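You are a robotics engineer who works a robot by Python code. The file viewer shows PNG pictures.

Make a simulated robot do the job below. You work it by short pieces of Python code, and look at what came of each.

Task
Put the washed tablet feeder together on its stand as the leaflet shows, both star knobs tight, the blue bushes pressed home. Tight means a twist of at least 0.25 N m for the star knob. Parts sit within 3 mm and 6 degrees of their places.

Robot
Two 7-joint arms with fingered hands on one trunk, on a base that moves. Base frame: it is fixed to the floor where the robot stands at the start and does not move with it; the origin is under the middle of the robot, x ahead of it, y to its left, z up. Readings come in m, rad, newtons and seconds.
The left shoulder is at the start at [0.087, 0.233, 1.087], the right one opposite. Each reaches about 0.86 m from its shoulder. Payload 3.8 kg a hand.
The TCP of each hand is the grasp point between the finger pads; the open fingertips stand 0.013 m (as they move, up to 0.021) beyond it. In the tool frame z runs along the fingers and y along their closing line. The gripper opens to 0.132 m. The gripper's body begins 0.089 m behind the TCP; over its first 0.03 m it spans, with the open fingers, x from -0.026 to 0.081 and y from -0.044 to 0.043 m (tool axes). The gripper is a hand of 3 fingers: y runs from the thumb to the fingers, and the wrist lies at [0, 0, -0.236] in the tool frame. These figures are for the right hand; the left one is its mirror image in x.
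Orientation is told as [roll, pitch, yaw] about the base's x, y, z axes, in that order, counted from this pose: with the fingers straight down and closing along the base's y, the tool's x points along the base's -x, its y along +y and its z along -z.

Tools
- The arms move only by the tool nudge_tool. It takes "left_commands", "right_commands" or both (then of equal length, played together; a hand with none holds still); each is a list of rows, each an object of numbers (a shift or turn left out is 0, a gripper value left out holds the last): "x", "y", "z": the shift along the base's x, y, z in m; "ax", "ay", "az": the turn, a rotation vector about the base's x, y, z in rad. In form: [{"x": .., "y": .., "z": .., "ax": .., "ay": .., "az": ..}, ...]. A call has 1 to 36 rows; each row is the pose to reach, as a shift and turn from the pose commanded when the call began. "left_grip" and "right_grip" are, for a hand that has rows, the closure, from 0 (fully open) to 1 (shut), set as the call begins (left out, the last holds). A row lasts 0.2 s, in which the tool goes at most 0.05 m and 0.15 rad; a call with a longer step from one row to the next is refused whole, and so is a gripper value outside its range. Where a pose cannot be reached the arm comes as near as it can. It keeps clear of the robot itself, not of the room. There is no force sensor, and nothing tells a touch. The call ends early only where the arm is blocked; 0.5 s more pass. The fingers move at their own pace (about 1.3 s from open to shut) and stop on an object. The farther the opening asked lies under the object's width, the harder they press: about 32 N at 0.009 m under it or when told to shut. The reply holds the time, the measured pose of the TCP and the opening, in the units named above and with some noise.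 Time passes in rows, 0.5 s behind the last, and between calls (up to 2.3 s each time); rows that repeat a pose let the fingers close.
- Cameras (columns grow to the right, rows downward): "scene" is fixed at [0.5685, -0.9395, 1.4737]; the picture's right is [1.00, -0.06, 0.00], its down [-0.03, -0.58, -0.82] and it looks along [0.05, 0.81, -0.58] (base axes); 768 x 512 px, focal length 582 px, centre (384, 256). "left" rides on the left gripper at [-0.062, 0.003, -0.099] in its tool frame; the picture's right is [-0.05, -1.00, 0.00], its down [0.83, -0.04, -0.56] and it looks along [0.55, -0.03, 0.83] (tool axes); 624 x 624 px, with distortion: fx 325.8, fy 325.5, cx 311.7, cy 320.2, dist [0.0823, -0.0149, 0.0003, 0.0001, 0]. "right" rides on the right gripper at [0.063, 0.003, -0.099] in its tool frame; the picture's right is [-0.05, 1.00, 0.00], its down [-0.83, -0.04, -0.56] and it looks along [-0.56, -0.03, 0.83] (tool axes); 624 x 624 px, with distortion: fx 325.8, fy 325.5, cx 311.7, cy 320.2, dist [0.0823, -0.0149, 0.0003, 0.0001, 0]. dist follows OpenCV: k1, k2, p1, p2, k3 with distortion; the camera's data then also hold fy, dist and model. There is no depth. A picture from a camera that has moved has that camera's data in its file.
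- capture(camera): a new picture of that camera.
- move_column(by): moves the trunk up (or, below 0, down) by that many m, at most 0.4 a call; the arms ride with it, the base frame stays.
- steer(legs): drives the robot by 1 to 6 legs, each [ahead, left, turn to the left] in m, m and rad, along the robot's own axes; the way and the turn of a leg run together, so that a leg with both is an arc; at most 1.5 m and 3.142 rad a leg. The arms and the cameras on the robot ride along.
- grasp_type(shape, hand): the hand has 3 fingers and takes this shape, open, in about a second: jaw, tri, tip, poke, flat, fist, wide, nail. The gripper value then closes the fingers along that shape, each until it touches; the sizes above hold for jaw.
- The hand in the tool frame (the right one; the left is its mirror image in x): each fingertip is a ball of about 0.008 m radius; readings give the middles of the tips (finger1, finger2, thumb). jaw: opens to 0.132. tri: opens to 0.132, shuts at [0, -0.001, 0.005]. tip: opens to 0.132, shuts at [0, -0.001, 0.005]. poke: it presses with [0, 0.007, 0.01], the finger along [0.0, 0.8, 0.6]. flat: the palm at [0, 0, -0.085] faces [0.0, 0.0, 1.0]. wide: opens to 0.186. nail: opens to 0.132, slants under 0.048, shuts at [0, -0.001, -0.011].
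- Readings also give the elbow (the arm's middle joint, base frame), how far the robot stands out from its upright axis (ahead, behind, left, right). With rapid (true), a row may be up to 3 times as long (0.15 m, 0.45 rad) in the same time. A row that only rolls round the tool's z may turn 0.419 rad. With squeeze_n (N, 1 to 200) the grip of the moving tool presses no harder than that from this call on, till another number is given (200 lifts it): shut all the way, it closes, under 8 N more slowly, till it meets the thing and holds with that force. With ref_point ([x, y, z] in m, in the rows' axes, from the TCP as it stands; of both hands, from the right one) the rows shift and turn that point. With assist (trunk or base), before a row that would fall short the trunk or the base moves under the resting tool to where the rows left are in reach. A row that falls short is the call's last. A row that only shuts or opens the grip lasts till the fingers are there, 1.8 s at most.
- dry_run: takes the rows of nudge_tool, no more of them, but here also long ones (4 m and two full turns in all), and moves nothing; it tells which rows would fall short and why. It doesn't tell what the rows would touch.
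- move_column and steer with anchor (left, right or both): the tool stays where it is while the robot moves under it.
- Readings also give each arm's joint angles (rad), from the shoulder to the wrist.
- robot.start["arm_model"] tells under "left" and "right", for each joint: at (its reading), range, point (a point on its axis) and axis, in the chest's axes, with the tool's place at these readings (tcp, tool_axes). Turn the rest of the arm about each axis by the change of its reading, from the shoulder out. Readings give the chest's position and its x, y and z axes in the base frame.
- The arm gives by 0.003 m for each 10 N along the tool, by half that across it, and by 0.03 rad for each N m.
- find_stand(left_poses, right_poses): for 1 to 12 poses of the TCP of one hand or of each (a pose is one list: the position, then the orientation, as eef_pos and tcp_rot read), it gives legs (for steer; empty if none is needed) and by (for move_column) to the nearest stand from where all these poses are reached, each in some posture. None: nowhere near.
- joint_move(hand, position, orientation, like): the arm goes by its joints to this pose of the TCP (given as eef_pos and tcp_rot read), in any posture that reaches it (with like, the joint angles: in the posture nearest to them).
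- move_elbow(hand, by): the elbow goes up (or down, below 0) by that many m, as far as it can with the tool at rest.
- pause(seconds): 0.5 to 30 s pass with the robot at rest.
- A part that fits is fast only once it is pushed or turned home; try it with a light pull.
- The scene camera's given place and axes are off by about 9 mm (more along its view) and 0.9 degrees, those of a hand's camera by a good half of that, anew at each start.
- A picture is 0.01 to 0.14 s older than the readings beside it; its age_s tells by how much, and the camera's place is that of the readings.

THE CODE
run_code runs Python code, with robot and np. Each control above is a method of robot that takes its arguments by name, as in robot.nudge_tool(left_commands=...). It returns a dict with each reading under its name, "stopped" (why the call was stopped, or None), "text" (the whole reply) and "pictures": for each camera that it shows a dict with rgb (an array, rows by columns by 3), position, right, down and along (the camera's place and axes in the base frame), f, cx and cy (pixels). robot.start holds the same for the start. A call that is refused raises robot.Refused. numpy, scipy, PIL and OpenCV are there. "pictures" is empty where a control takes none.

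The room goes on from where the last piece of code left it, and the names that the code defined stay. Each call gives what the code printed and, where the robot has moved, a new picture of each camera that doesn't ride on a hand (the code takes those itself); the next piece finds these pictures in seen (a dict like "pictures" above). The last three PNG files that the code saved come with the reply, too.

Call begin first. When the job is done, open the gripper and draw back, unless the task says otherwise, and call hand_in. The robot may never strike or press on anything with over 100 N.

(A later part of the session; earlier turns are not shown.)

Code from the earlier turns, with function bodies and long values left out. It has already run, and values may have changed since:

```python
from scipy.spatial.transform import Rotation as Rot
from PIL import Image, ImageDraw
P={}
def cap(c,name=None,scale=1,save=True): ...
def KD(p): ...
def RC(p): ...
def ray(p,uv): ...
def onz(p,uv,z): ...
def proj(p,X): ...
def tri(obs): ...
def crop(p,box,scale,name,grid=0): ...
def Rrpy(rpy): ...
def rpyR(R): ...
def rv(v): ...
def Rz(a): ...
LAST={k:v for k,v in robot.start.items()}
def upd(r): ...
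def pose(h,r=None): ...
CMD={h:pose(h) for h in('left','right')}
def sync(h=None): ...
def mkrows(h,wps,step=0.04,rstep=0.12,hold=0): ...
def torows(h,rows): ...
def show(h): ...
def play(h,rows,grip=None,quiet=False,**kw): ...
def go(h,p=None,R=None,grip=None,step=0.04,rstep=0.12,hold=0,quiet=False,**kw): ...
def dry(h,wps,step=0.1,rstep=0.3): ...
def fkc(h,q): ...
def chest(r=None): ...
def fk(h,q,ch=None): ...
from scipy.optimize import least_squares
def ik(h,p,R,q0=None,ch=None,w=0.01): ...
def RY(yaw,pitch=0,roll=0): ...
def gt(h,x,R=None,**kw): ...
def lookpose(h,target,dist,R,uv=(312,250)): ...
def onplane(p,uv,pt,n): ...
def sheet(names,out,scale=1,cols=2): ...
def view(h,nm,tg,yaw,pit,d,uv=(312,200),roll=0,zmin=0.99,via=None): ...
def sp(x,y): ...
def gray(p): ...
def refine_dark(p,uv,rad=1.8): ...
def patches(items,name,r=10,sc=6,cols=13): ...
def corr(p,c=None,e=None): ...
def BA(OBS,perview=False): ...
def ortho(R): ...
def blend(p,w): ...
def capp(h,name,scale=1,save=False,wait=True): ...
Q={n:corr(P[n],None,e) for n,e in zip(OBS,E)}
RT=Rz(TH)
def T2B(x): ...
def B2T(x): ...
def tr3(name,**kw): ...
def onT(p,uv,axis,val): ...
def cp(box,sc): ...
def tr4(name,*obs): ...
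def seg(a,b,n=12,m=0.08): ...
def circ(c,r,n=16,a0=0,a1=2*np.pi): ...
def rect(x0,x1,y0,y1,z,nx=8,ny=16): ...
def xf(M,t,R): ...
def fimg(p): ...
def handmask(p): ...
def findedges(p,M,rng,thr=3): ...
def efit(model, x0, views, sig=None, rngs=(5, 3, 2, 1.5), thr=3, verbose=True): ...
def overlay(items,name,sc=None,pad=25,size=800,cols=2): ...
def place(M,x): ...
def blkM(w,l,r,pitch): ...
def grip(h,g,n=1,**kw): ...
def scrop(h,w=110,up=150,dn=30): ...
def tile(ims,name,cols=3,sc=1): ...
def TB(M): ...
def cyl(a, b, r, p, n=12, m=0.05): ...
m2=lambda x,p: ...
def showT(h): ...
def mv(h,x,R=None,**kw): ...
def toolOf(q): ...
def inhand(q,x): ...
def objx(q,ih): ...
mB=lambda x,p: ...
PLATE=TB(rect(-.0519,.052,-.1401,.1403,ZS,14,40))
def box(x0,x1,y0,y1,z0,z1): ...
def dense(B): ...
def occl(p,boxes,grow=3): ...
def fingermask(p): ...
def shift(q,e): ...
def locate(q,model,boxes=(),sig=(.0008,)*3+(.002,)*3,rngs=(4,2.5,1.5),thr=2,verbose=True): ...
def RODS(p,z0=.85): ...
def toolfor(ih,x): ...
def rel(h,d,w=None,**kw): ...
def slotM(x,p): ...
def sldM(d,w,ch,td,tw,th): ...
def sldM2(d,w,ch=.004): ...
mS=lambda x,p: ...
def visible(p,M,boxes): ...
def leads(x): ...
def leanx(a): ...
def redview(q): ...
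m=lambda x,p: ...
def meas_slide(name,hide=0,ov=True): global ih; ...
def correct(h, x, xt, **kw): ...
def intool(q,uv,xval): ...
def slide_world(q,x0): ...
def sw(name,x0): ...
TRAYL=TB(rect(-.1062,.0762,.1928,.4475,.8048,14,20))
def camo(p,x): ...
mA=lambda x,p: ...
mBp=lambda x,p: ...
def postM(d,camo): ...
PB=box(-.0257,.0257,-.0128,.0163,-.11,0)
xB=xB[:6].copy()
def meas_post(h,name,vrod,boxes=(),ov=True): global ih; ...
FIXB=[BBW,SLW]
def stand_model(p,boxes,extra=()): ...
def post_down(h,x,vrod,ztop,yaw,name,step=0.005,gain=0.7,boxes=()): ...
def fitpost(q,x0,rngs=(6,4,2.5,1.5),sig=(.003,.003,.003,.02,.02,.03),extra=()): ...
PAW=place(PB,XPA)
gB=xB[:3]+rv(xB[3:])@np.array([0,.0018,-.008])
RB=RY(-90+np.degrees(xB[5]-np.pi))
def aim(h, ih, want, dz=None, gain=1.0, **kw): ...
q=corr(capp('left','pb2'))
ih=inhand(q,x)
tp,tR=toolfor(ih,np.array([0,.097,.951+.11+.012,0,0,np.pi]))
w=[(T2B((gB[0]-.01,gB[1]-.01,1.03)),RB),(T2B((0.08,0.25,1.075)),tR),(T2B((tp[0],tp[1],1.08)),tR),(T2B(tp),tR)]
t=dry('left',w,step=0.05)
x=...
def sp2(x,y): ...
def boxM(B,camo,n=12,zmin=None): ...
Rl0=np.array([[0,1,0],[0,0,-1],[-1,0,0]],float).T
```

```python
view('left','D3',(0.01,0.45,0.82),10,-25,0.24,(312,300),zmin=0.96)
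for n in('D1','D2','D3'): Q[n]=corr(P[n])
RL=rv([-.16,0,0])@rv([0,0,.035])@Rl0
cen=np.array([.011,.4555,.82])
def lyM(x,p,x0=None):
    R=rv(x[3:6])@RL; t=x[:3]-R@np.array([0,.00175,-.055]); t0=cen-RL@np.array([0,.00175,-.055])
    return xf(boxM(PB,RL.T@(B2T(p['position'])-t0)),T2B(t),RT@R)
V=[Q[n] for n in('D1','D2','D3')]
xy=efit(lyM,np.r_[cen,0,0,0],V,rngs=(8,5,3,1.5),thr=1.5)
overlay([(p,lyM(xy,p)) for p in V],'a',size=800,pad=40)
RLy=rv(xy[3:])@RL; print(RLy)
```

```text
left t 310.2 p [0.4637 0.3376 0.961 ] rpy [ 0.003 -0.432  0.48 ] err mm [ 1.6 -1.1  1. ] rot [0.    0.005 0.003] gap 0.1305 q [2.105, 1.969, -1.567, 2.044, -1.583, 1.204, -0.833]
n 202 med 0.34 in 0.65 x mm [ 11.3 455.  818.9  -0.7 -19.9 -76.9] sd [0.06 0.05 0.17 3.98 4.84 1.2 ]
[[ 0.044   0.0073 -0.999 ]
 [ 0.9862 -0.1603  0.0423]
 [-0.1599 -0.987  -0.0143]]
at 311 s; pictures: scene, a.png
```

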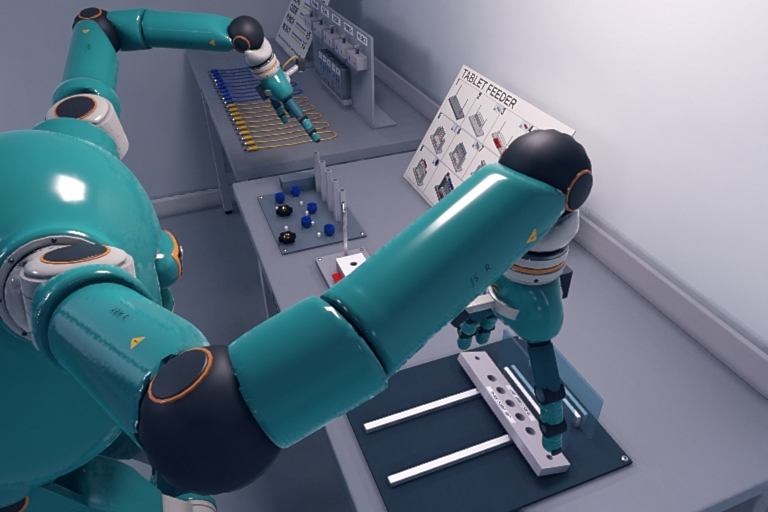

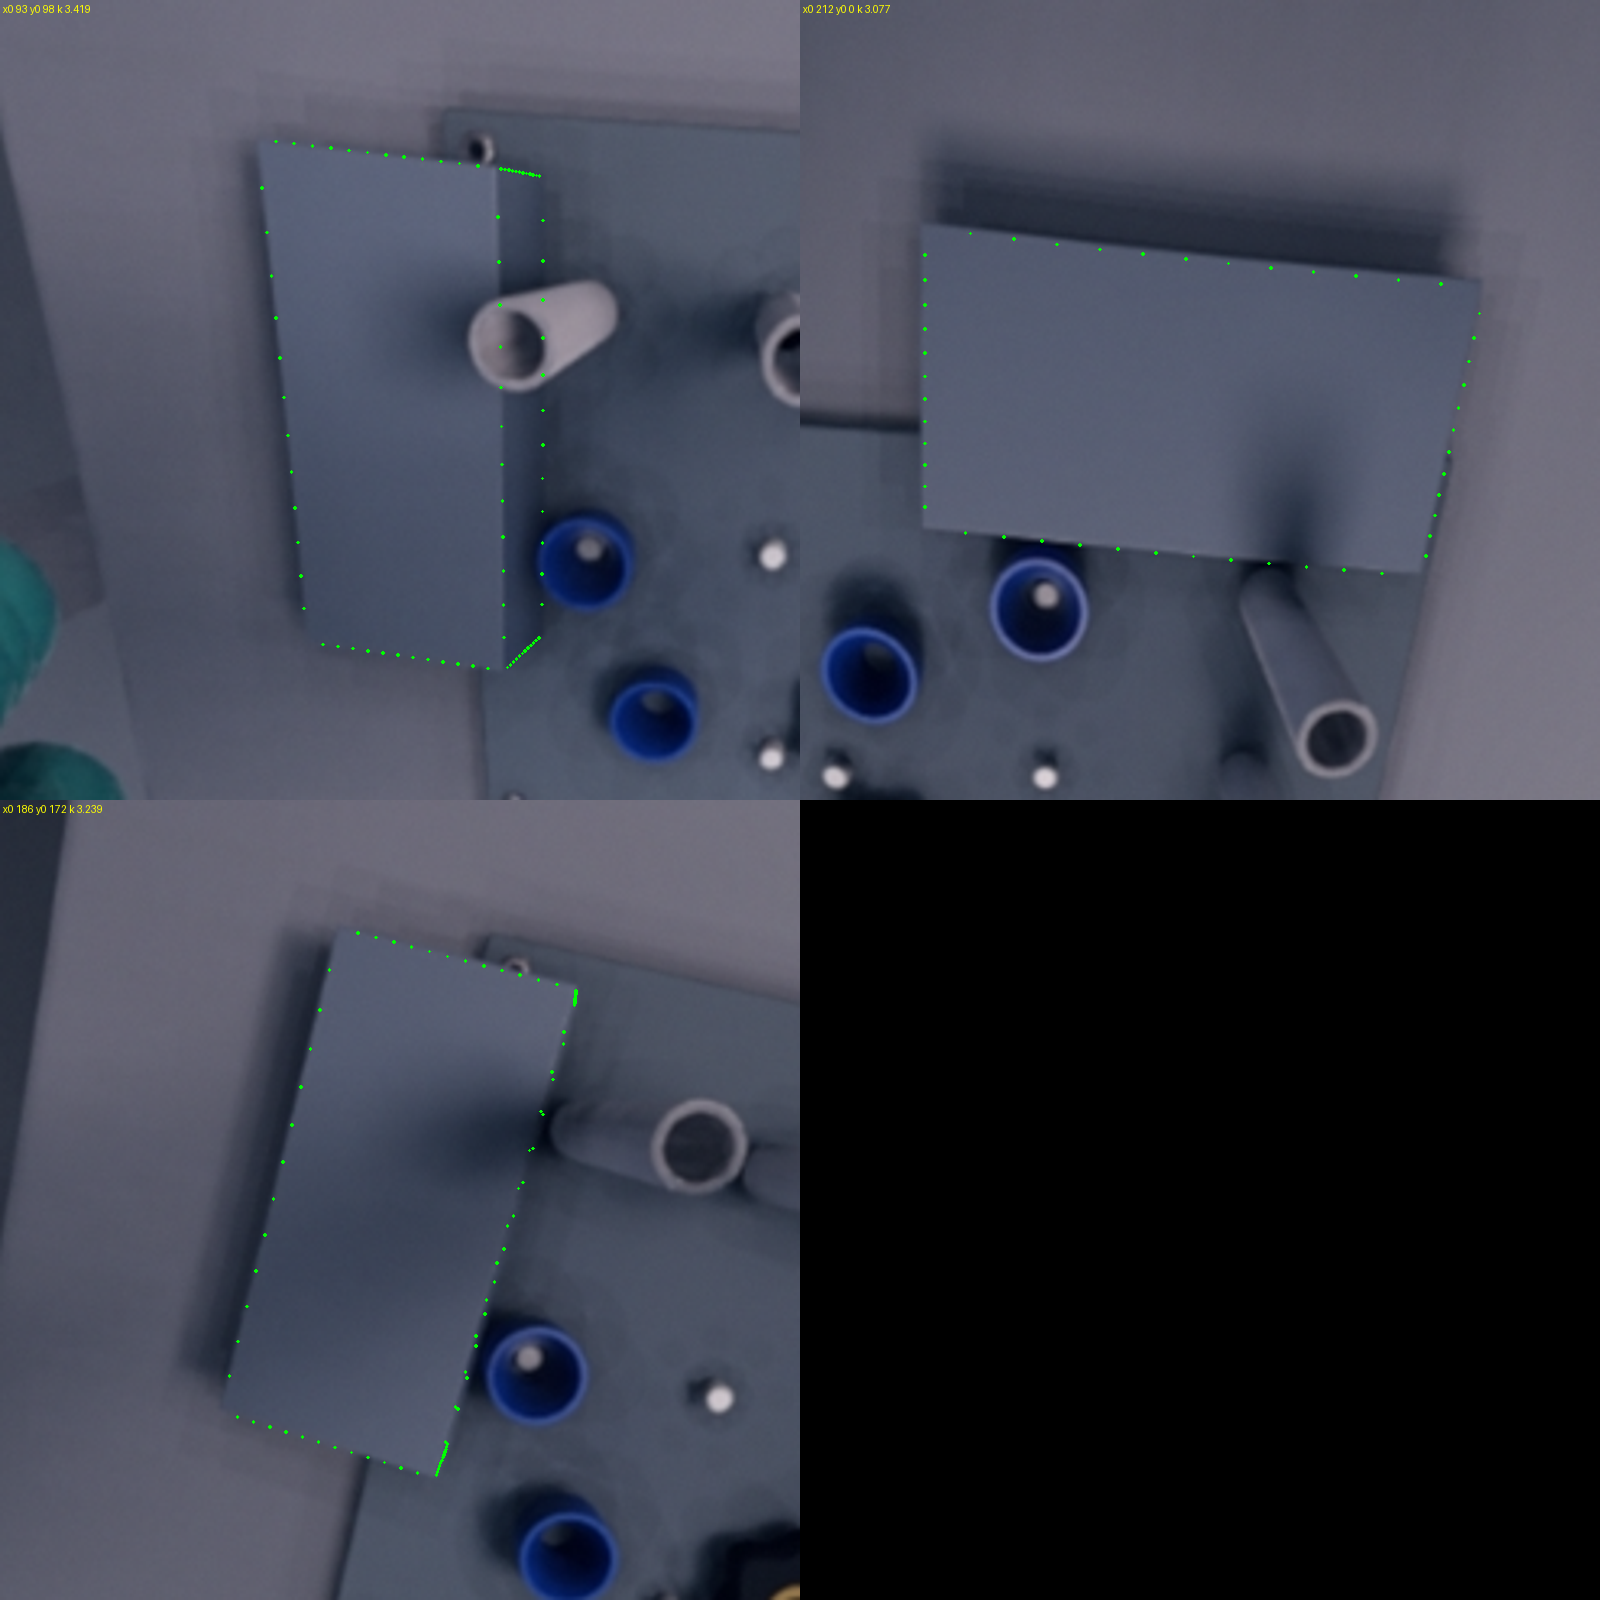

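```python
a=np.radians(30)
zt=np.array([0,np.cos(a),-np.sin(a)]); yt=np.array([1.,0,0]); Rpt=np.array([np.cross(yt,zt),yt,zt]).T   # tool axes in the post frame
tcp_p=np.array([0,-.002,-.055])-zt*.005
ihL=(-Rpt.T@tcp_p,Rpt.T)
xL=np.r_[xy[:3]-RLy@np.array([0,.00175,-.055]),Rot.from_matrix(RLy).as_rotvec()]
gp,gR=toolfor(ihL,xL); print(gp,np.degrees(rpyR(RT.T@gR)))
xU=np.array([.145,.15,.8003+.11,0,0,np.pi]); up_,uR=toolfor(ihL,xU); print(up_,np.degrees(rpyR(RT.T@uR)))
az=RT.T@gR[:,2]
w=[(T2B(gp-az*.06+[0,0,.06]),gR),(T2B(gp-az*.05),gR),(T2B(gp),gR),(T2B(gp+[0,.01,.03]),gR),(T2B(gp+[0,.01,.14]),gR),(T2B([.14,.33,.97]),gR),(T2B([up_[0],up_[1],.93]),uR),(T2B(up_),uR)]
print(dry('left',w,step=0.1,rstep=0.25))
for pt,R in w: print(np.round(ik('left',pt,R)[0],2))
```

```text
[0.0088 0.4564 0.8268] [-10.6802 -30.3898   2.8938]
[0.145  0.1563 0.8578] [ 0. 60. 90.]
every row is in reach
left fingertips at the last pose, as now bent (base frame): [[0.604, 0.072, 0.845], [0.607, 0.061, 0.866], [0.747, 0.112, 0.856]]
[ 2.06  2.21 -1.69  2.09 -1.34  0.88 -1.3 ]
[ 1.9   2.14 -1.78  2.09 -1.43  0.63 -1.27]
[ 1.78  1.99 -1.77  2.02 -1.52  0.5  -1.17]
[ 1.86  2.04 -1.76  2.01 -1.42  0.6  -1.27]
[ 2.1   2.12 -1.63  1.98 -1.3   0.97 -1.3 ]
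[ 2.06  1.59 -1.5   1.77 -1.51  1.   -0.89]
[ 1.76  1.15 -1.34  1.16 -0.43  1.16  0.07]
[ 1.62  1.07 -1.31  1.09 -0.45  1.13 -0.03]
at 311 s; pictures: scene
```

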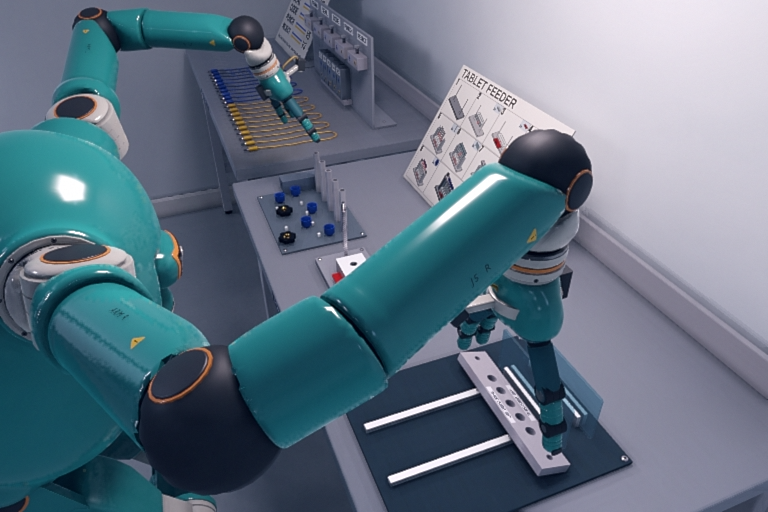

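```python
mv('left',gp-az*.06+[0,0,.06],gR,grip=0.5,step=0.025); mv('left',gp-az*.06,step=0.02); mv('left',gp-az*.025,step=0.012)
def fitbox(q,x0,B=PB,rngs=(6,4,2.5,1.5),sig=(.003,.003,.003,.02,.02,.02),thr=1.5):
    M=boxM(B,camo(q,x0),16); x=efit(lambda x,p:place(M,x),x0,[q],rngs=rngs,thr=thr,sig=sig); fitbox.M=place(M,x); return x
q=corr(capp('left','pc0')); x=fitbox(q,xL); ih=inhand(q,x); print(ih[0],ihL[0])
overlay([(q,fitbox.M)],'a',size=1100,pad=100)
```

```text
left T [-0.0216  0.465   0.9366] cmd [-0.0216  0.466   0.9377] rot err [0.004 0.005 0.002] gap 0.0811 tips [[-12.3, 45.1, 5.8], [12.3, 42.4, 5.9], [0.3, -51.0, 3.3]]
left T [-0.0197  0.464   0.8772] cmd [-0.0216  0.466   0.8777] rot err [0.004 0.004 0.   ] gap 0.0663 tips [[-11.7, 41.3, 5.4], [12.2, 41.4, 4.7], [-0.1, -42.5, 2.9]]
left T [-0.0032  0.4615  0.8483] cmd [-0.0039  0.4604  0.848 ] rot err [0.004 0.006 0.004] gap 0.0663 tips [[-11.7, 41.3, 5.4], [12.2, 41.4, 4.7], [-0.1, -42.5, 2.9]]
n 63 med 0.17 in 0.89 x mm [  -43.9   458.    820.4 -1366.2 -1079.9  1313.1] sd [0.08 0.09 0.34 5.51 5.24 3.92]
[0.0488 0.0001 0.0041] [ 0.0486  0.     -0.0208]
at 315 s; pictures: scene, a.png
```

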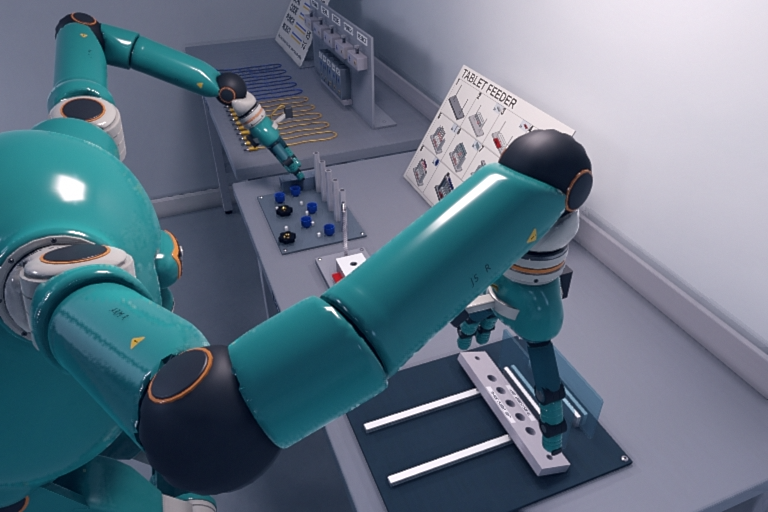

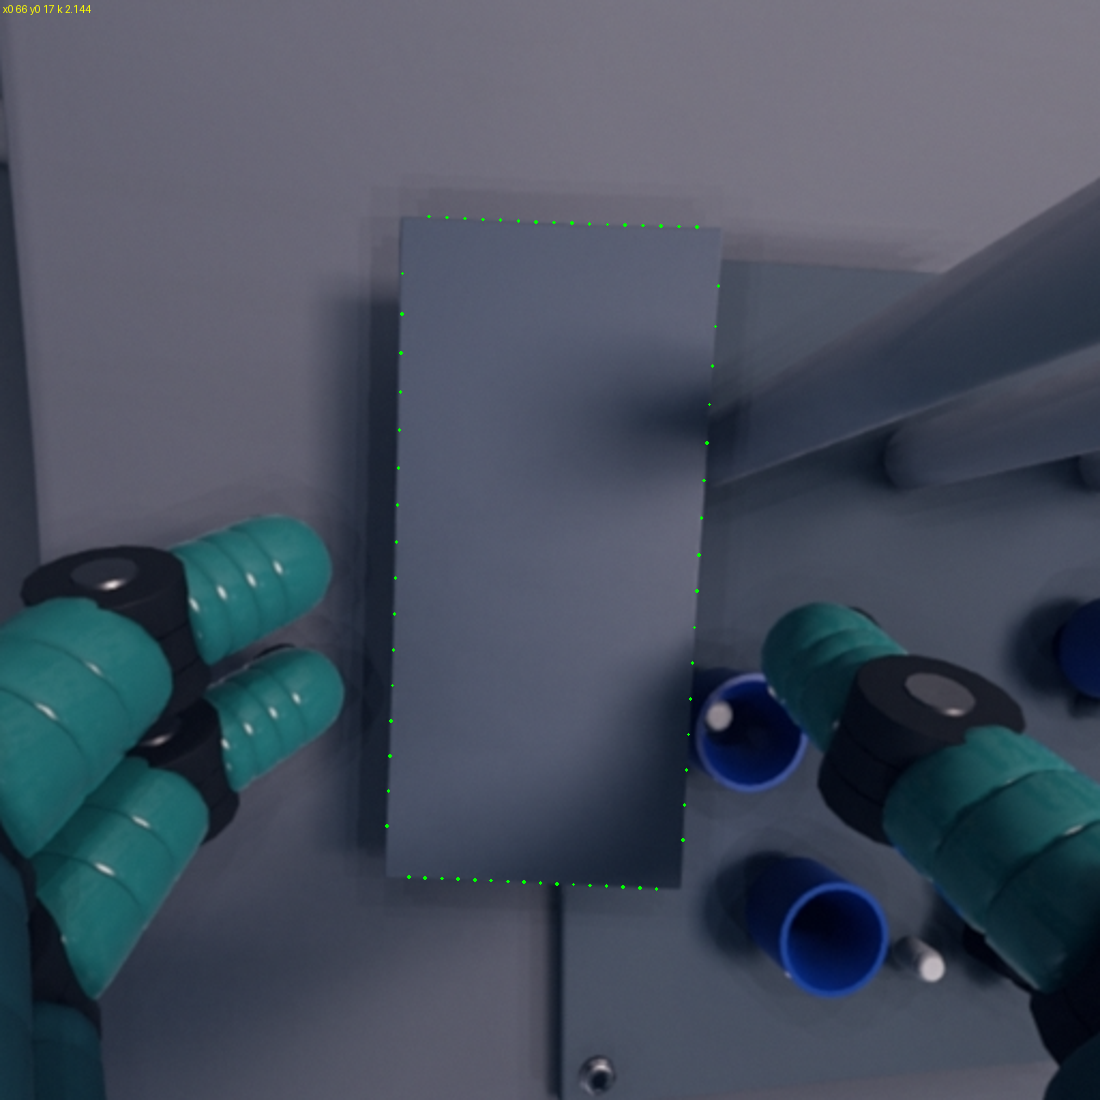

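```python
aim('left',ih,ihL[0],step=0.005)
q=corr(capp('left','pc1')); x=fitbox(q,xL); ih=inhand(q,x); print(ih[0])
grip('left',1,squeeze_n=200); showT('left')
def chk(h,name,fit):
    global ih
    q=corr(capp(h,name)); x=fit(q,objx(q,ih)); i2=inhand(q,x); print(name,'ih',np.round(i2[0]*1000,1),'turned',np.round(Rot.from_matrix(i2[1]@ih[1].T).as_rotvec()*1000,1),'gap',LAST[h+'_finger_gap']); ih=i2; return q,x
q,x=chk('left','pc2',fitbox)
rel('left',(0,.003,.012),step=0.004); q,x=chk('left','pc3',fitbox)
upd(robot.pause(seconds=4)); q,x=chk('left','pc4',fitbox)
overlay([(q,fitbox.M)],'a',size=900,pad=100)
```

```text
left T [0.0113 0.456  0.8267] cmd [0.0086 0.4565 0.8269] rot err [0.004 0.004 0.002] gap 0.0663 tips [[-11.7, 41.3, 5.4], [12.2, 41.4, 4.7], [-0.1, -42.5, 2.9]]
n 62 med 0.16 in 0.84 x mm [  -44.    458.1   820.1 -1381.5 -1094.9  1308.5] sd [0.07 0.08 0.19 3.63 3.53 2.96]
[ 0.0498  0.001  -0.0213]
left T [0.0111 0.456  0.8263] cmd [0.0086 0.4565 0.8269] rot err [0.004 0.006 0.002] gap 0.0461 tips [[-12.6, 32.2, 4.9], [11.0, 32.0, 4.5], [1.0, -31.1, 4.7]]
n 58 med 0.17 in 0.86 x mm [  -44.3   458.6   820.4 -1383.2 -1088.3  1307.7] sd [0.07 0.07 0.19 3.77 3.71 3.03]
pc2 ih [ 49.8   1.4 -22.1] turned [4.2 2.1 3. ] gap 0.0462
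left T [0.0108 0.459  0.8393] cmd [0.0086 0.4595 0.8389] rot err [0.004 0.004 0.002] gap 0.0462 tips [[-12.6, 32.2, 4.9], [11.0, 32.0, 4.5], [0.1, -30.3, 4.2]]
n 60 med 0.17 in 0.88 x mm [  -44.1   461.9   832.1 -1382.3 -1088.2  1308. ] sd [0.07 0.09 0.19 3.59 3.74 2.89]
pc3 ih [ 49.8   1.3 -22. ] turned [-0.3  1.  -0.5] gap 0.0462
n 59 med 0.16 in 0.92 x mm [  -44.1   461.9   832.  -1382.9 -1087.   1308.9] sd [0.07 0.08 0.19 3.59 3.69 2.8 ]
pc4 ih [ 49.8   1.3 -22. ] turned [ 1.1 -0.3 -0.3] gap 0.0462
at 325 s; pictures: scene, a.png
```

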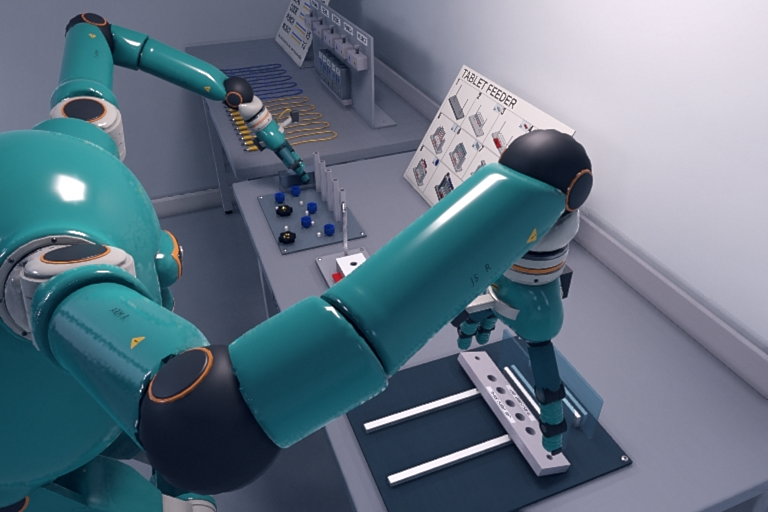

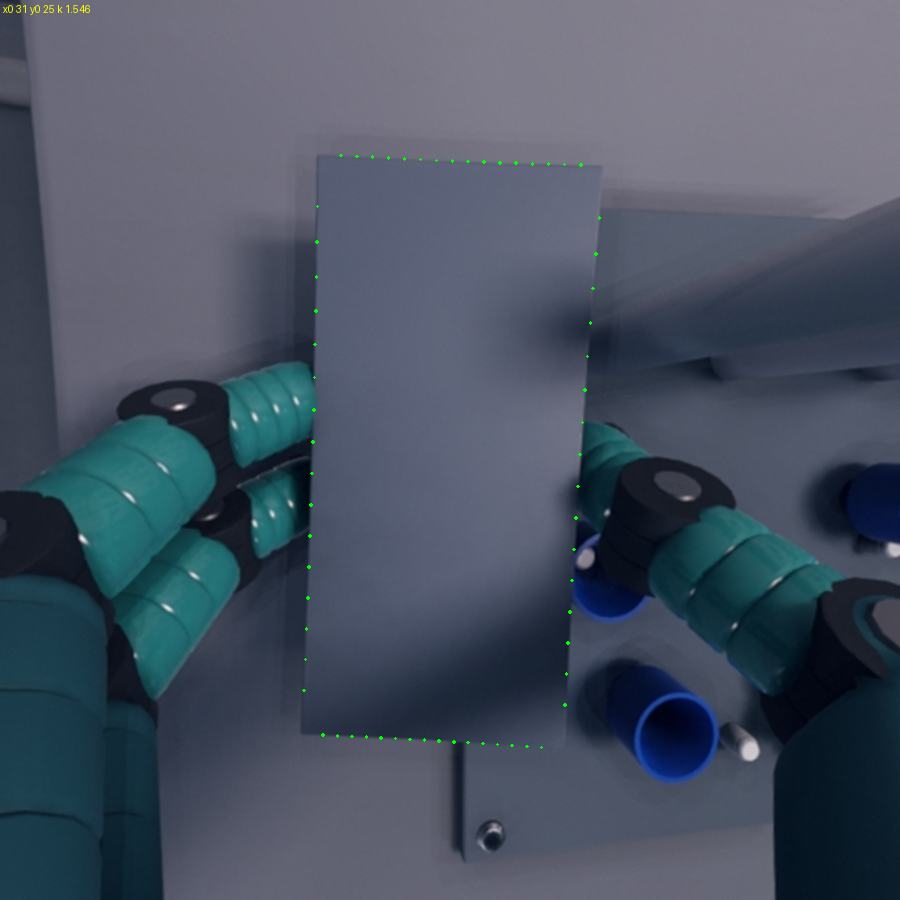

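```python
def ease(h,x,R=None,vmax=0.016,wmax=0.07,**kw):
    p0,Ra=CMD[h]; p=p0 if x is None else T2B(x); R=Ra if R is None else R; w=Rot.from_matrix(R@Ra.T).as_rotvec()
    n=max(2,int(np.ceil(1.57*max(np.linalg.norm(p-p0)/vmax,np.linalg.norm(w)/wmax))))
    rows=[]
    for i in range(1,n+1):
        s_=(1-np.cos(np.pi*i/n))/2; rows.append((p0+(p-p0)*s_,rv(w*s_)@Ra))
    r=play(h,rows,quiet=True,**kw); showT(h); return r
def stage(h,x,R,name,fit,**kw):
    z0=ih[0].copy(); ease(h,x,R,**kw); q,xx=chk(h,name,fit)
    if np.linalg.norm(ih[0]-z0)>.0015: raise Exception('slipped')
    return q,xx
q,x=stage('left',gp+[0,.012,.06],None,'pc5',fitbox)
q,x=stage('left',gp+[0,.02,.13],None,'pc6',fitbox)
q,x=stage('left',(.145,.40,.955),None,'pc7',fitbox)
overlay([(q,fitbox.M)],'a',size=900,pad=100)
```

```text
left T [0.01   0.4673 0.8869] cmd [0.0088 0.4684 0.8868] rot err [0.004 0.006 0.002] gap 0.0443 tips [[-11.4, 27.3, 4.7], [11.1, 32.7, 4.8], [0.2, -29.2, 3.6]]
n 34 med 0.15 in 0.74 x mm [  -44.4   471.3   876.2 -1436.  -1063.4  1288.4] sd [0.17 0.12 0.38 5.69 6.15 5.99]
pc5 ih [ 51.7   2.9 -18.7] turned [ 40.5 -21.4  19.1] gap 0.0438
Traceback (most recent call last):
  File "code74", line 13, in <module>
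    q,x=stage('left',gp+[0,.012,.06],None,'pc5',fitbox)
        ~~~~~^^^^^^^^^^^^^^^^^^^^^^^^^^^^^^^^^^^^^^^^^^
  File "code74", line 11, in stage
    if np.linalg.norm(ih[0]-z0)>.0015: raise Exception('slipped')
                                       ^^^^^^^^^^^^^^^^^^^^^^^^^^
Exception: slipped
at 327 s; pictures: scene
```

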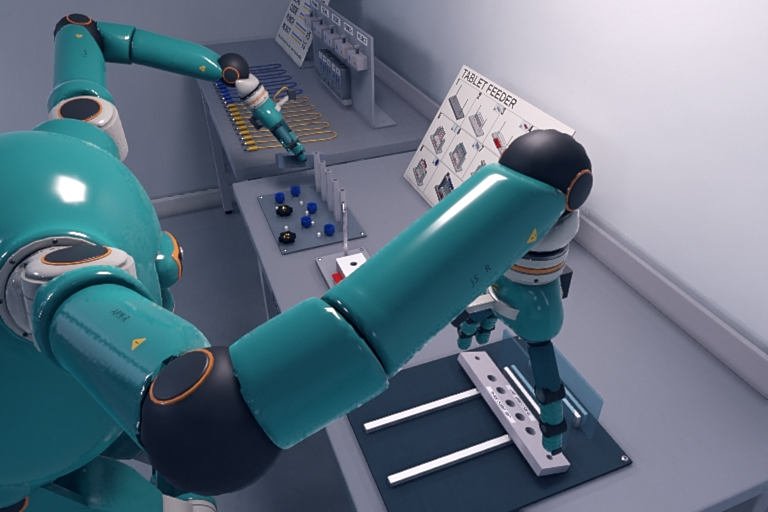

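```python
q=corr(P['pc5']); x2=fitbox(q,x,rngs=(10,6,4,2,1.5)); print(inhand(q,x2)[0])
overlay([(corr(P['pc4']),fitbox.M[:0].reshape(0,6) if False else place(boxM(PB,camo(q,x2),2),x2)),(q,fitbox.M)],'a',size=850,pad=100)
tile([Image.fromarray(P[n]['rgb']).crop((130,100,560,520)) for n in('pc4','pc5')],'a',2,2)
```

```text
n 5 med 0.3 in 0.8 x mm [  -44.1   464.9   840.3 -1383.2 -1091.1  1312.3] sd [ 3.    0.84  1.18 19.72 20.79 19.63]
[0.0698 0.0022 0.0131]
at 327 s; pictures: a.png
```

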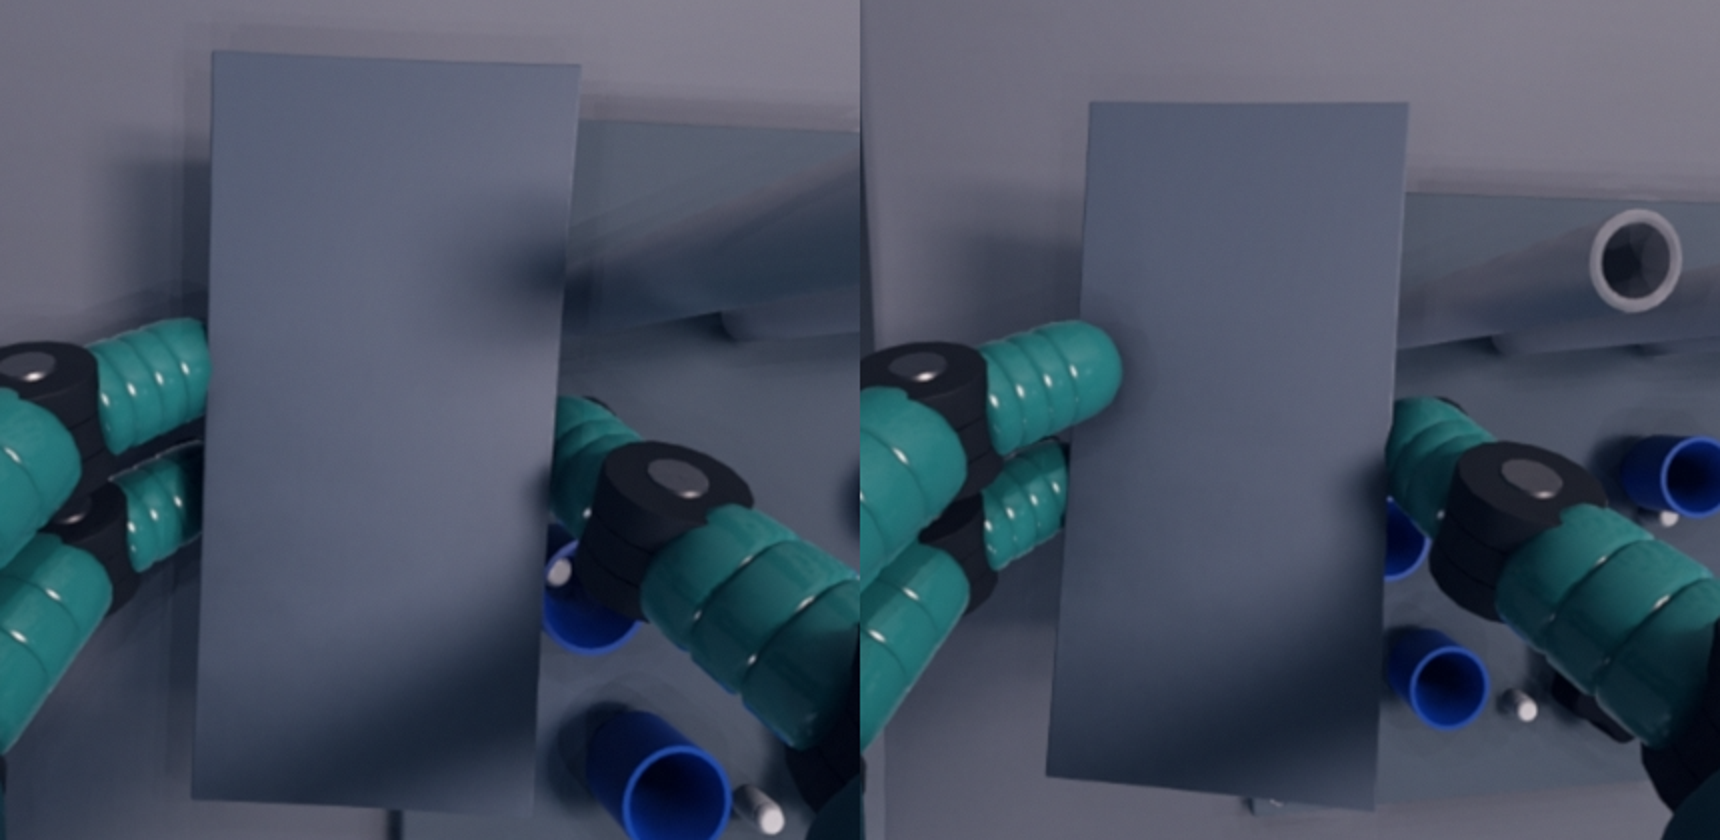

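```python
c=cp((130,100),2); uv=np.array([c(1090-860,102),c(1409-860,103),c(1047-860,776),c(1375-860,810)])
C=np.array([[.0257,-.0128,-.11],[-.0257,-.0128,-.11],[.0257,-.0128,0],[-.0257,-.0128,0]])
x0=objx(q,ih)
so=least_squares(lambda x:(proj(q,T2B(C@rv(x[3:]).T+x[:3]))-uv).ravel(),x0,x_scale=1e-3); print(so.fun)
x2=fitbox(q,so.x,rngs=(3,2,1.5)); ih=inhand(q,x2); print(ih[0],np.round(Rot.from_matrix(ih[1]@ihL[1].T).as_rotvec(),3))
print(B2T(place(PB,x2)[:,:3])); print(B2T(place(PB,xL)[:,:3]))
print(LAST['chest position'],LAST['trunk travel left (down, up)'],LAST['left_joint angles'])
print(LAST['text'])
```

```text
[ 0.3525 -0.2505 -0.3691 -0.0665  0.3185  0.1646 -0.2691  0.1362]
n 58 med 0.15 in 0.84 x mm [  -45.    471.    878.5 -1357.1  -940.6  1407.3] sd [0.14 0.13 0.34 5.09 5.65 3.36]
[ 0.051   0.0023 -0.0208] [ 0.113  0.111 -0.05 ]
[[ 0.0644  0.4414  0.8875]
 [-0.0448  0.4498  0.8978]
 [ 0.0612  0.4335  0.8596]
 [-0.048   0.442   0.87  ]
 [ 0.0669  0.4907  0.8733]
 [-0.0423  0.4992  0.8836]
 [ 0.0636  0.4828  0.8454]
 [-0.0455  0.4913  0.8558]]
[[ 0.0651  0.4297  0.8381]
 [-0.0448  0.4343  0.8366]
 [ 0.0653  0.425   0.8094]
 [-0.0446  0.4297  0.8078]
 [ 0.0673  0.4804  0.8299]
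 [-0.0426  0.485   0.8283]
 [ 0.0675  0.4757  0.8012]
 [-0.0424  0.4803  0.7996]]
[0.1627, -0.2219, 1.0803] [-0.382, 0.099] [2.004, 2.082, -1.789, 2.007, -1.395, 0.724, -1.283]
time: 327.2
left_eef_pos: [0.4522, 0.3492, 0.8867]
left_tcp_rot: [-0.181, -0.527, 0.353]
left_finger_gap: 0.0438
left_shape: jaw
left_fingertips: [[-0.0114, 0.0273, 0.0047], [0.0111, 0.0327, 0.0048], [0.0002, -0.0292, 0.0036]]
left_joint angles: [2.004, 2.082, -1.789, 2.007, -1.395, 0.724, -1.283]
left_elbow: [0.0407, 0.3141, 1.1709]
right_eef_pos: [0.7183, -0.5299, 1.0307]
right_tcp_rot: [0.001, -0.001, 0.307]
right_finger_gap: 0.1303
right_shape: jaw
right_fingertips: [[0.0123, 0.0742, 0.0048], [-0.0117, 0.074, 0.005], [0.0001, -0.075, 0.0036]]
right_joint angles: [1.899, 1.742, -1.096, 1.546, 1.824, -1.861, -1.25]
right_elbow: [0.4712, -0.673, 1.174]
trunk travel left (down, up): [-0.382, 0.099]
robot x, y, heading: [0.1224, -0.234, 0.311]
stands out: [0.519, 0.28, 0.616, 0.592]
chest position: [0.1627, -0.2219, 1.0803]
chest axes: [[0.8545, 0.2752, -0.4405], [-0.3066, 0.9519, -0.0001], [0.4193, 0.1351, 0.8978]]
at 327 s; pictures: none, as the robot has not moved
```

```python
LOG=[]
_upd=upd
def upd(r):
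    _upd(r)
    if 'chest position' in r: LOG.append((r['time'],r['chest position'][2],r['trunk travel left (down, up)'][1],r['left_eef_pos'][2],r['right_eef_pos'][2],r['left_finger_gap'],r['right_finger_gap']))
    return r
def chk(h,name,fit):
    global ih
    q=corr(capp(h,name)); x=fit(q,objx(q,ih)); i2=inhand(q,x); print(name,'ih',np.round(i2[0]*1000,1),'turned',np.round(Rot.from_matrix(i2[1]@ih[1].T).as_rotvec()*1000,1),'gap',LAST[h+'_finger_gap'],'chest z',LAST['chest position'][2]); ih=i2; return q,x
for dz in(.030,.014,.004):
    tp,tR=toolfor(ih,xL+[0,.003,dz,0,0,0]); q,x=stage('left',tp,tR,'pc6',fitbox,vmax=0.006,wmax=0.04)
```

```text
left T [0.0104 0.4571 0.8658] cmd [0.0096 0.4577 0.864 ] rot err [-0.    -0.001 -0.001] gap 0.0437 tips [[-11.4, 27.3, 4.7], [11.1, 32.7, 4.8], [0.2, -29.2, 3.6]]
n 56 med 0.12 in 0.93 x mm [  -42.8   460.5   851.2 -1341.  -1100.9  1288.3] sd [0.08 0.07 0.28 4.17 4.42 3.29]
pc6 ih [ 50.7   2.3 -21.3] turned [-5.7  9.8  3.8] gap 0.0442 chest z 1.0803
left T [0.0106 0.4574 0.8479] cmd [0.0095 0.4578 0.848 ] rot err [ 0.001  0.005 -0.002] gap 0.0442 tips [[-11.4, 27.3, 4.7], [11.1, 32.7, 4.8], [0.2, -29.2, 3.6]]
n 56 med 0.1 in 0.91 x mm [  -42.6   460.4   834.7 -1344.9 -1097.9  1291.5] sd [0.07 0.06 0.25 3.86 3.62 3.41]
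pc6 ih [ 50.3   2.3 -21.6] turned [0.5 6.9 0.7] gap 0.0442 chest z 1.0803
left T [0.0092 0.4577 0.8373] cmd [0.0093 0.4578 0.8379] rot err [-0.     0.004 -0.002] gap 0.0442 tips [[-11.4, 27.3, 4.7], [11.1, 32.7, 4.8], [0.2, -29.2, 3.6]]
n 58 med 0.1 in 0.93 x mm [  -43.9   460.2   823.5 -1354.6 -1102.6  1287.8] sd [0.07 0.07 0.24 3.74 3.85 3.3 ]
pc6 ih [ 50.4   2.3 -21.6] turned [-0.1 -1.3 -0. ] gap 0.0442 chest z 1.0803
at 333 s; pictures: scene
```

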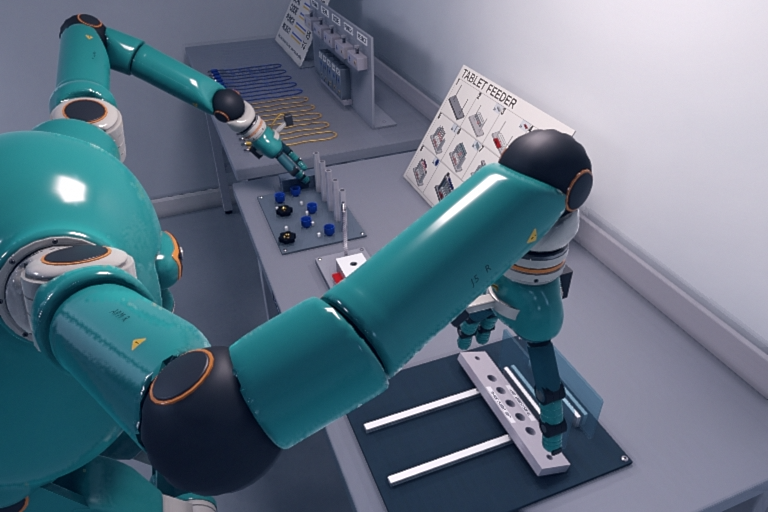

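```python
rel('left',(0,0,-.004),step=0.0015); q,x=chk('left','pc7',fitbox)
grip('left',0.52)
az=RT.T@CMD['left'][1][:,2]; rel('left',-az*.05,step=0.012)
q=corr(capp('left','pc8')); xL=fitbox(q,x); RLy=rv(xL[3:]); print(B2T(place(PB,xL)[:,:3]))
rel('left',(0,0,.07),step=0.025)
# end grip: tool z = post y, tool y (thumb->fingers) = post z
Rpt=np.array([np.cross([0,0,1.],[0,1.,0]),[0,0,1.],[0,1.,0]]).T
ihE=(-Rpt.T@np.array([0,-.004,-.055]),Rpt.T); gp,gR=toolfor(ihE,xL); print(gp,np.degrees(rpyR(RT.T@gR)))
az=RT.T@gR[:,2]
print(dry('left',[(T2B(gp-az*.12),gR),(T2B(gp),gR),(T2B(gp+[0,.005,.008]),gR),(T2B([.146,.465,.835]),gR),(T2B([.146,.33,.835]),RY(90)),(T2B([.146,.22,.835]),RY(0))]))
for R in(RY(90,-30),RY(90,15),RY(90,60)): print(ik('left',T2B([.146,.22,.84]),R))
```

```text
left T [0.0114 0.4576 0.8352] cmd [0.0093 0.4578 0.8339] rot err [ 0.001  0.002 -0.004] gap 0.0442 tips [[-11.4, 27.3, 4.7], [11.1, 32.7, 4.8], [0.2, -29.2, 3.6]]
n 57 med 0.11 in 0.89 x mm [  -42.8   460.5   821.2 -1342.4 -1095.9  1291.3] sd [0.07 0.07 0.26 3.88 3.93 3.31]
pc7 ih [ 50.1   2.3 -22.2] turned [-2.1 10.9  1.9] gap 0.0442 chest z 1.0803
left T [-0.021   0.4597  0.8742] cmd [-0.0214  0.4603  0.8732] rot err [ 0.001  0.005 -0.003] gap 0.0638 tips [[-11.0, 40.1, 5.5], [12.5, 40.7, 4.7], [0.2, -40.8, 3.7]]
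n 63 med 0.11 in 0.95 x mm [  -43.4   460.6   821.7 -1341.  -1083.5  1306.1] sd [0.04 0.09 0.41 5.02 5.46 4.71]
[[ 0.0657  0.4327  0.8375]
 [-0.0442  0.4374  0.8386]
 [ 0.0652  0.4278  0.8089]
 [-0.0447  0.4326  0.81  ]
 [ 0.0678  0.4833  0.8289]
 [-0.0421  0.4881  0.83  ]
 [ 0.0673  0.4784  0.8002]
 [-0.0426  0.4832  0.8013]]
left T [-0.0199  0.46    0.9431] cmd [-0.0214  0.4603  0.9432] rot err [ 0.001  0.001 -0.006] gap 0.0638 tips [[-11.0, 40.1, 5.5], [12.5, 40.7, 4.7], [0.2, -40.8, 3.7]]
[0.0116 0.4589 0.8251] [ 0.5859  9.6553 87.6267]
every row is in reach
left fingertips at the last pose, as now bent (base frame): [[0.656, 0.195, 0.83], [0.633, 0.188, 0.83], [0.669, 0.114, 0.831]]
(array([ 2.1561,  0.6494, -1.9043,  1.1005, -1.4838,  1.5747,  0.8399]), np.float64(0.00010679646923970812), np.float64(0.00045689310816470044))
(array([ 2.0067,  1.0612, -1.6784,  1.2329, -1.0634,  1.1933,  0.4761]), np.float64(9.061097029969647e-05), np.float64(0.00028410173071864595))
(array([ 1.597 ,  1.0865, -1.3584,  0.9195, -0.3768,  1.2793, -0.1774]), np.float64(0.00019651228263309914), np.float64(0.0005046306127270959))
at 339 s; pictures: scene
```

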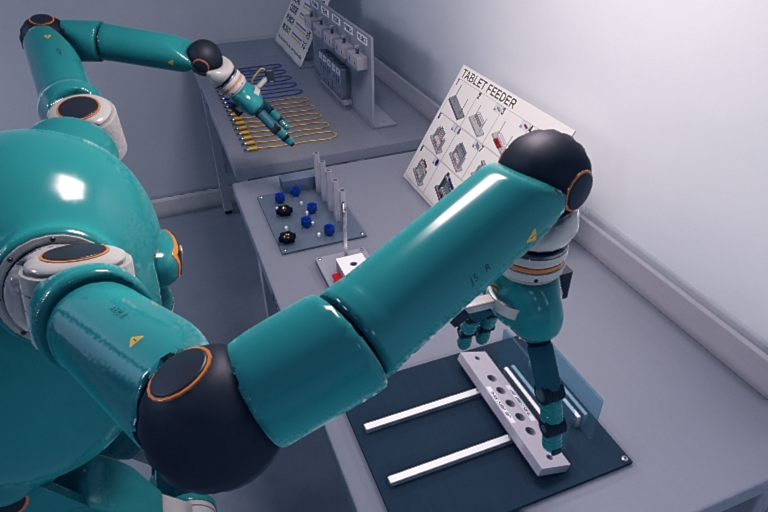

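```python
mv('left',(0.0,0.47,0.97),RY(45,-5),grip=0.0); mv('left',gp-az*.12,gR); mv('left',gp-az*.04,step=0.025)
q=corr(capp('left','pd0')); x=fitbox(q,xL); ih=inhand(q,x); print(ih[0],ihE[0])
aim('left',ih,ihE[0],step=0.008)
q,x=chk('left','pd1',lambda q,x0:fitbox(q,xL)); print(ihE[0])
overlay([(q,fitbox.M)],'a',size=1000,pad=110)
```

```text
left T [0.0011 0.4701 0.9712] cmd [0.   0.47 0.97] rot err [0.003 0.002 0.005] gap 0.1308 tips [[-11.8, 73.9, 4.4], [11.6, 74.2, 5.2], [-0.5, -75.4, 3.9]]
left T [0.0142 0.4798 0.9437] cmd [0.0137 0.479  0.9434] rot err [-0.005  0.003  0.003] gap 0.1308 tips [[-11.8, 73.9, 4.4], [11.6, 74.2, 5.2], [-0.5, -75.4, 3.9]]
left T [0.0109 0.4639 0.8669] cmd [0.0123 0.4656 0.8645] rot err [-0.002  0.005 -0.001] gap 0.1308 tips [[-11.8, 73.9, 4.4], [11.6, 74.2, 5.2], [-0.5, -75.4, 3.9]]
n 110 med 0.11 in 0.85 x mm [  -42.5   461.    820.4 -1352.4 -1089.7  1296.6] sd [0.07 0.1  0.23 2.79 3.87 1.65]
[-0.0004  0.0533  0.0464] [0.    0.055 0.004]
left T [0.0144 0.459  0.8232] cmd [0.0133 0.4589 0.8227] rot err [-0.002  0.001  0.001] gap 0.1308 tips [[-11.8, 73.9, 4.4], [11.6, 74.2, 5.2], [-0.5, -75.4, 3.9]]
n 109 med 0.12 in 0.83 x mm [  -43.2   460.6   820.8 -1353.1 -1094.7  1296.8] sd [0.09 0.1  0.17 1.84 3.28 1.  ]
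pd1 ih [ 0.8 56.7  2.9] turned [ 3.7 -0.7 -2.1] gap 0.1308 chest z 1.0817
[0.    0.055 0.004]
at 347 s; pictures: scene, a.png
```

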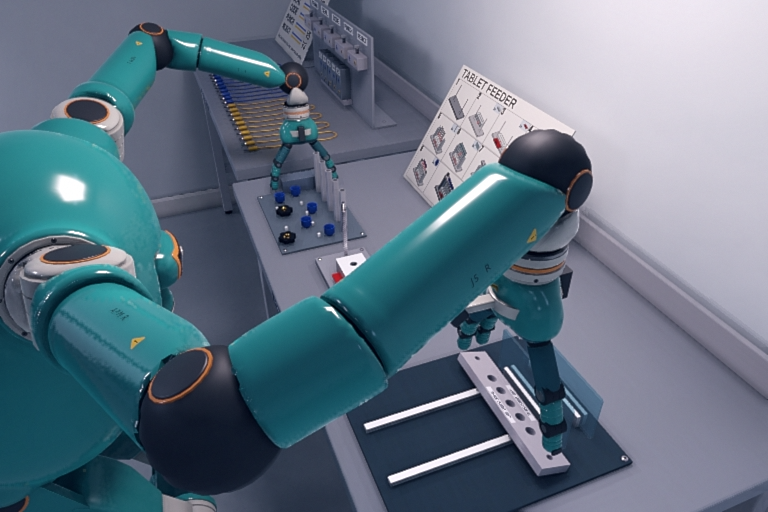

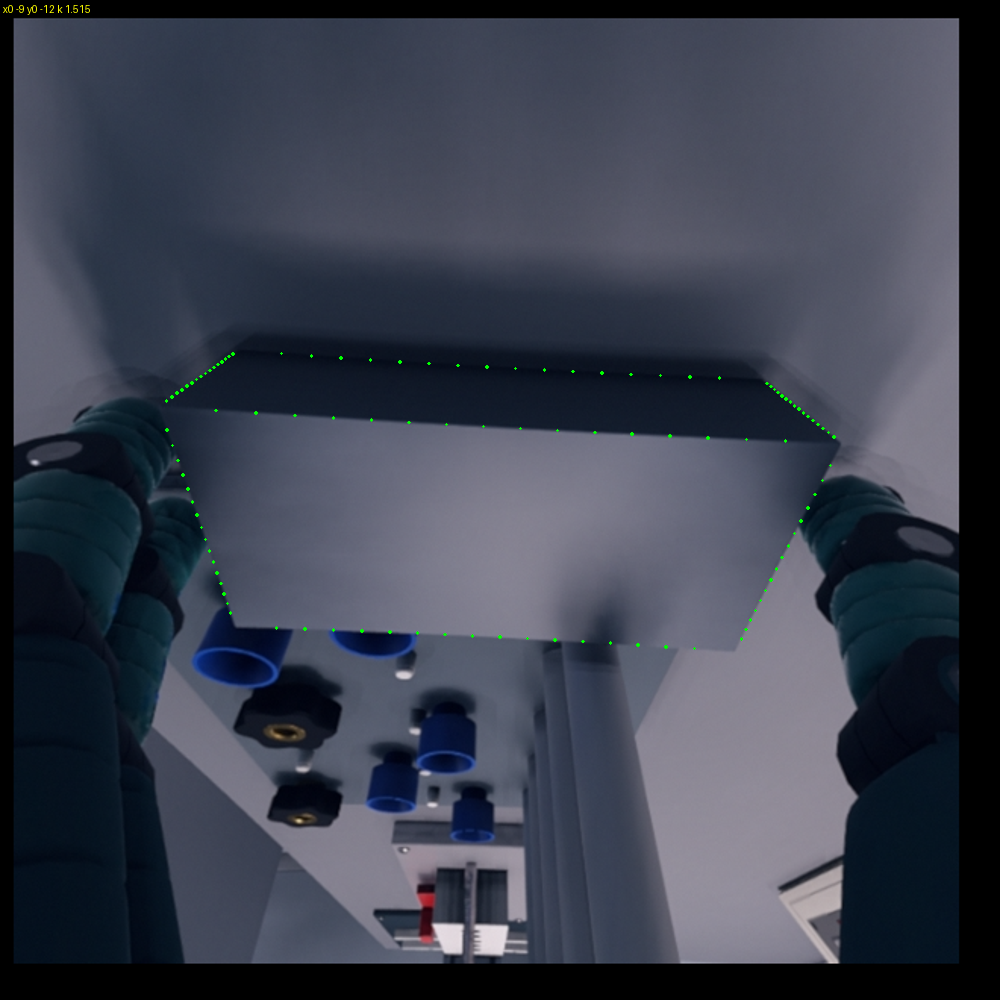

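```python
aim('left',ih,(0,.0555,.0035),gain=.8,step=0.002)
grip('left',1); showT('left'); q,x=chk('left','pd2',fitbox)
c0=B2T(CMD['left'][0])
q,x=stage('left',c0+[0,.003,.009],None,'pd3',fitbox,vmax=.004)
q,x=stage('left',c0+[.135,.003,.009],None,'pd4',fitbox)
print(B2T(place(PB,x)[:,:3]))
```

```text
left T [0.012  0.4565 0.8222] cmd [0.0122 0.4583 0.8233] rot err [-0.002  0.001  0.001] gap 0.1308 tips [[-11.8, 73.9, 4.4], [11.6, 74.2, 5.2], [-0.5, -75.4, 3.9]]
left T [0.0124 0.4569 0.8227] cmd [0.0122 0.4583 0.8233] rot err [-0.004 -0.001  0.001] gap 0.102 tips [[-12.0, 60.6, 5.0], [12.9, 60.0, 6.3], [0.2, -59.6, 3.9]]
n 101 med 0.17 in 0.82 x mm [  -42.5   460.5   821.  -1360.1 -1083.6  1309.6] sd [0.09 0.11 0.17 1.93 3.25 1.06]
pd2 ih [ 0.1 54.9  2.9] turned [-5.5 14.2 -0.4] gap 0.1019 chest z 1.0817
left T [0.0129 0.4605 0.8322] cmd [0.0122 0.4613 0.8323] rot err [-0.004 -0.     0.   ] gap 0.1019 tips [[-12.0, 60.6, 5.0], [12.9, 60.0, 6.3], [0.2, -59.6, 3.9]]
n 101 med 0.12 in 0.81 x mm [  -42.5   463.2   829.9 -1356.6 -1084.2  1307.7] sd [0.07 0.09 0.14 1.61 2.76 0.97]
pd3 ih [ 0.1 54.9  3. ] turned [-0.7 -3.  -0.4] gap 0.1019 chest z 1.0817
left T [0.1484 0.46   0.8321] cmd [0.1472 0.4613 0.8323] rot err [-0.003  0.002 -0.001] gap 0.1018 tips [[-12.0, 60.6, 5.0], [12.9, 60.0, 6.3], [0.2, -59.6, 3.9]]
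n 103 med 0.1 in 0.81 x mm [   93.    462.7   830.1 -1354.5 -1084.2  1306.8] sd [0.08 0.1  0.16 1.76 3.12 0.96]
pd4 ih [ 0.1 54.9  3.1] turned [ 0.3 -1.8  0.1] gap 0.1018 chest z 1.0818
[[0.2019 0.4348 0.8471]
 [0.092  0.4397 0.8472]
 [0.2016 0.4297 0.8184]
 [0.0917 0.4346 0.8186]
 [0.2041 0.4854 0.8381]
 [0.0942 0.4902 0.8382]
 [0.2039 0.4803 0.8094]
 [0.094  0.4851 0.8095]]
at 356 s; pictures: scene
```

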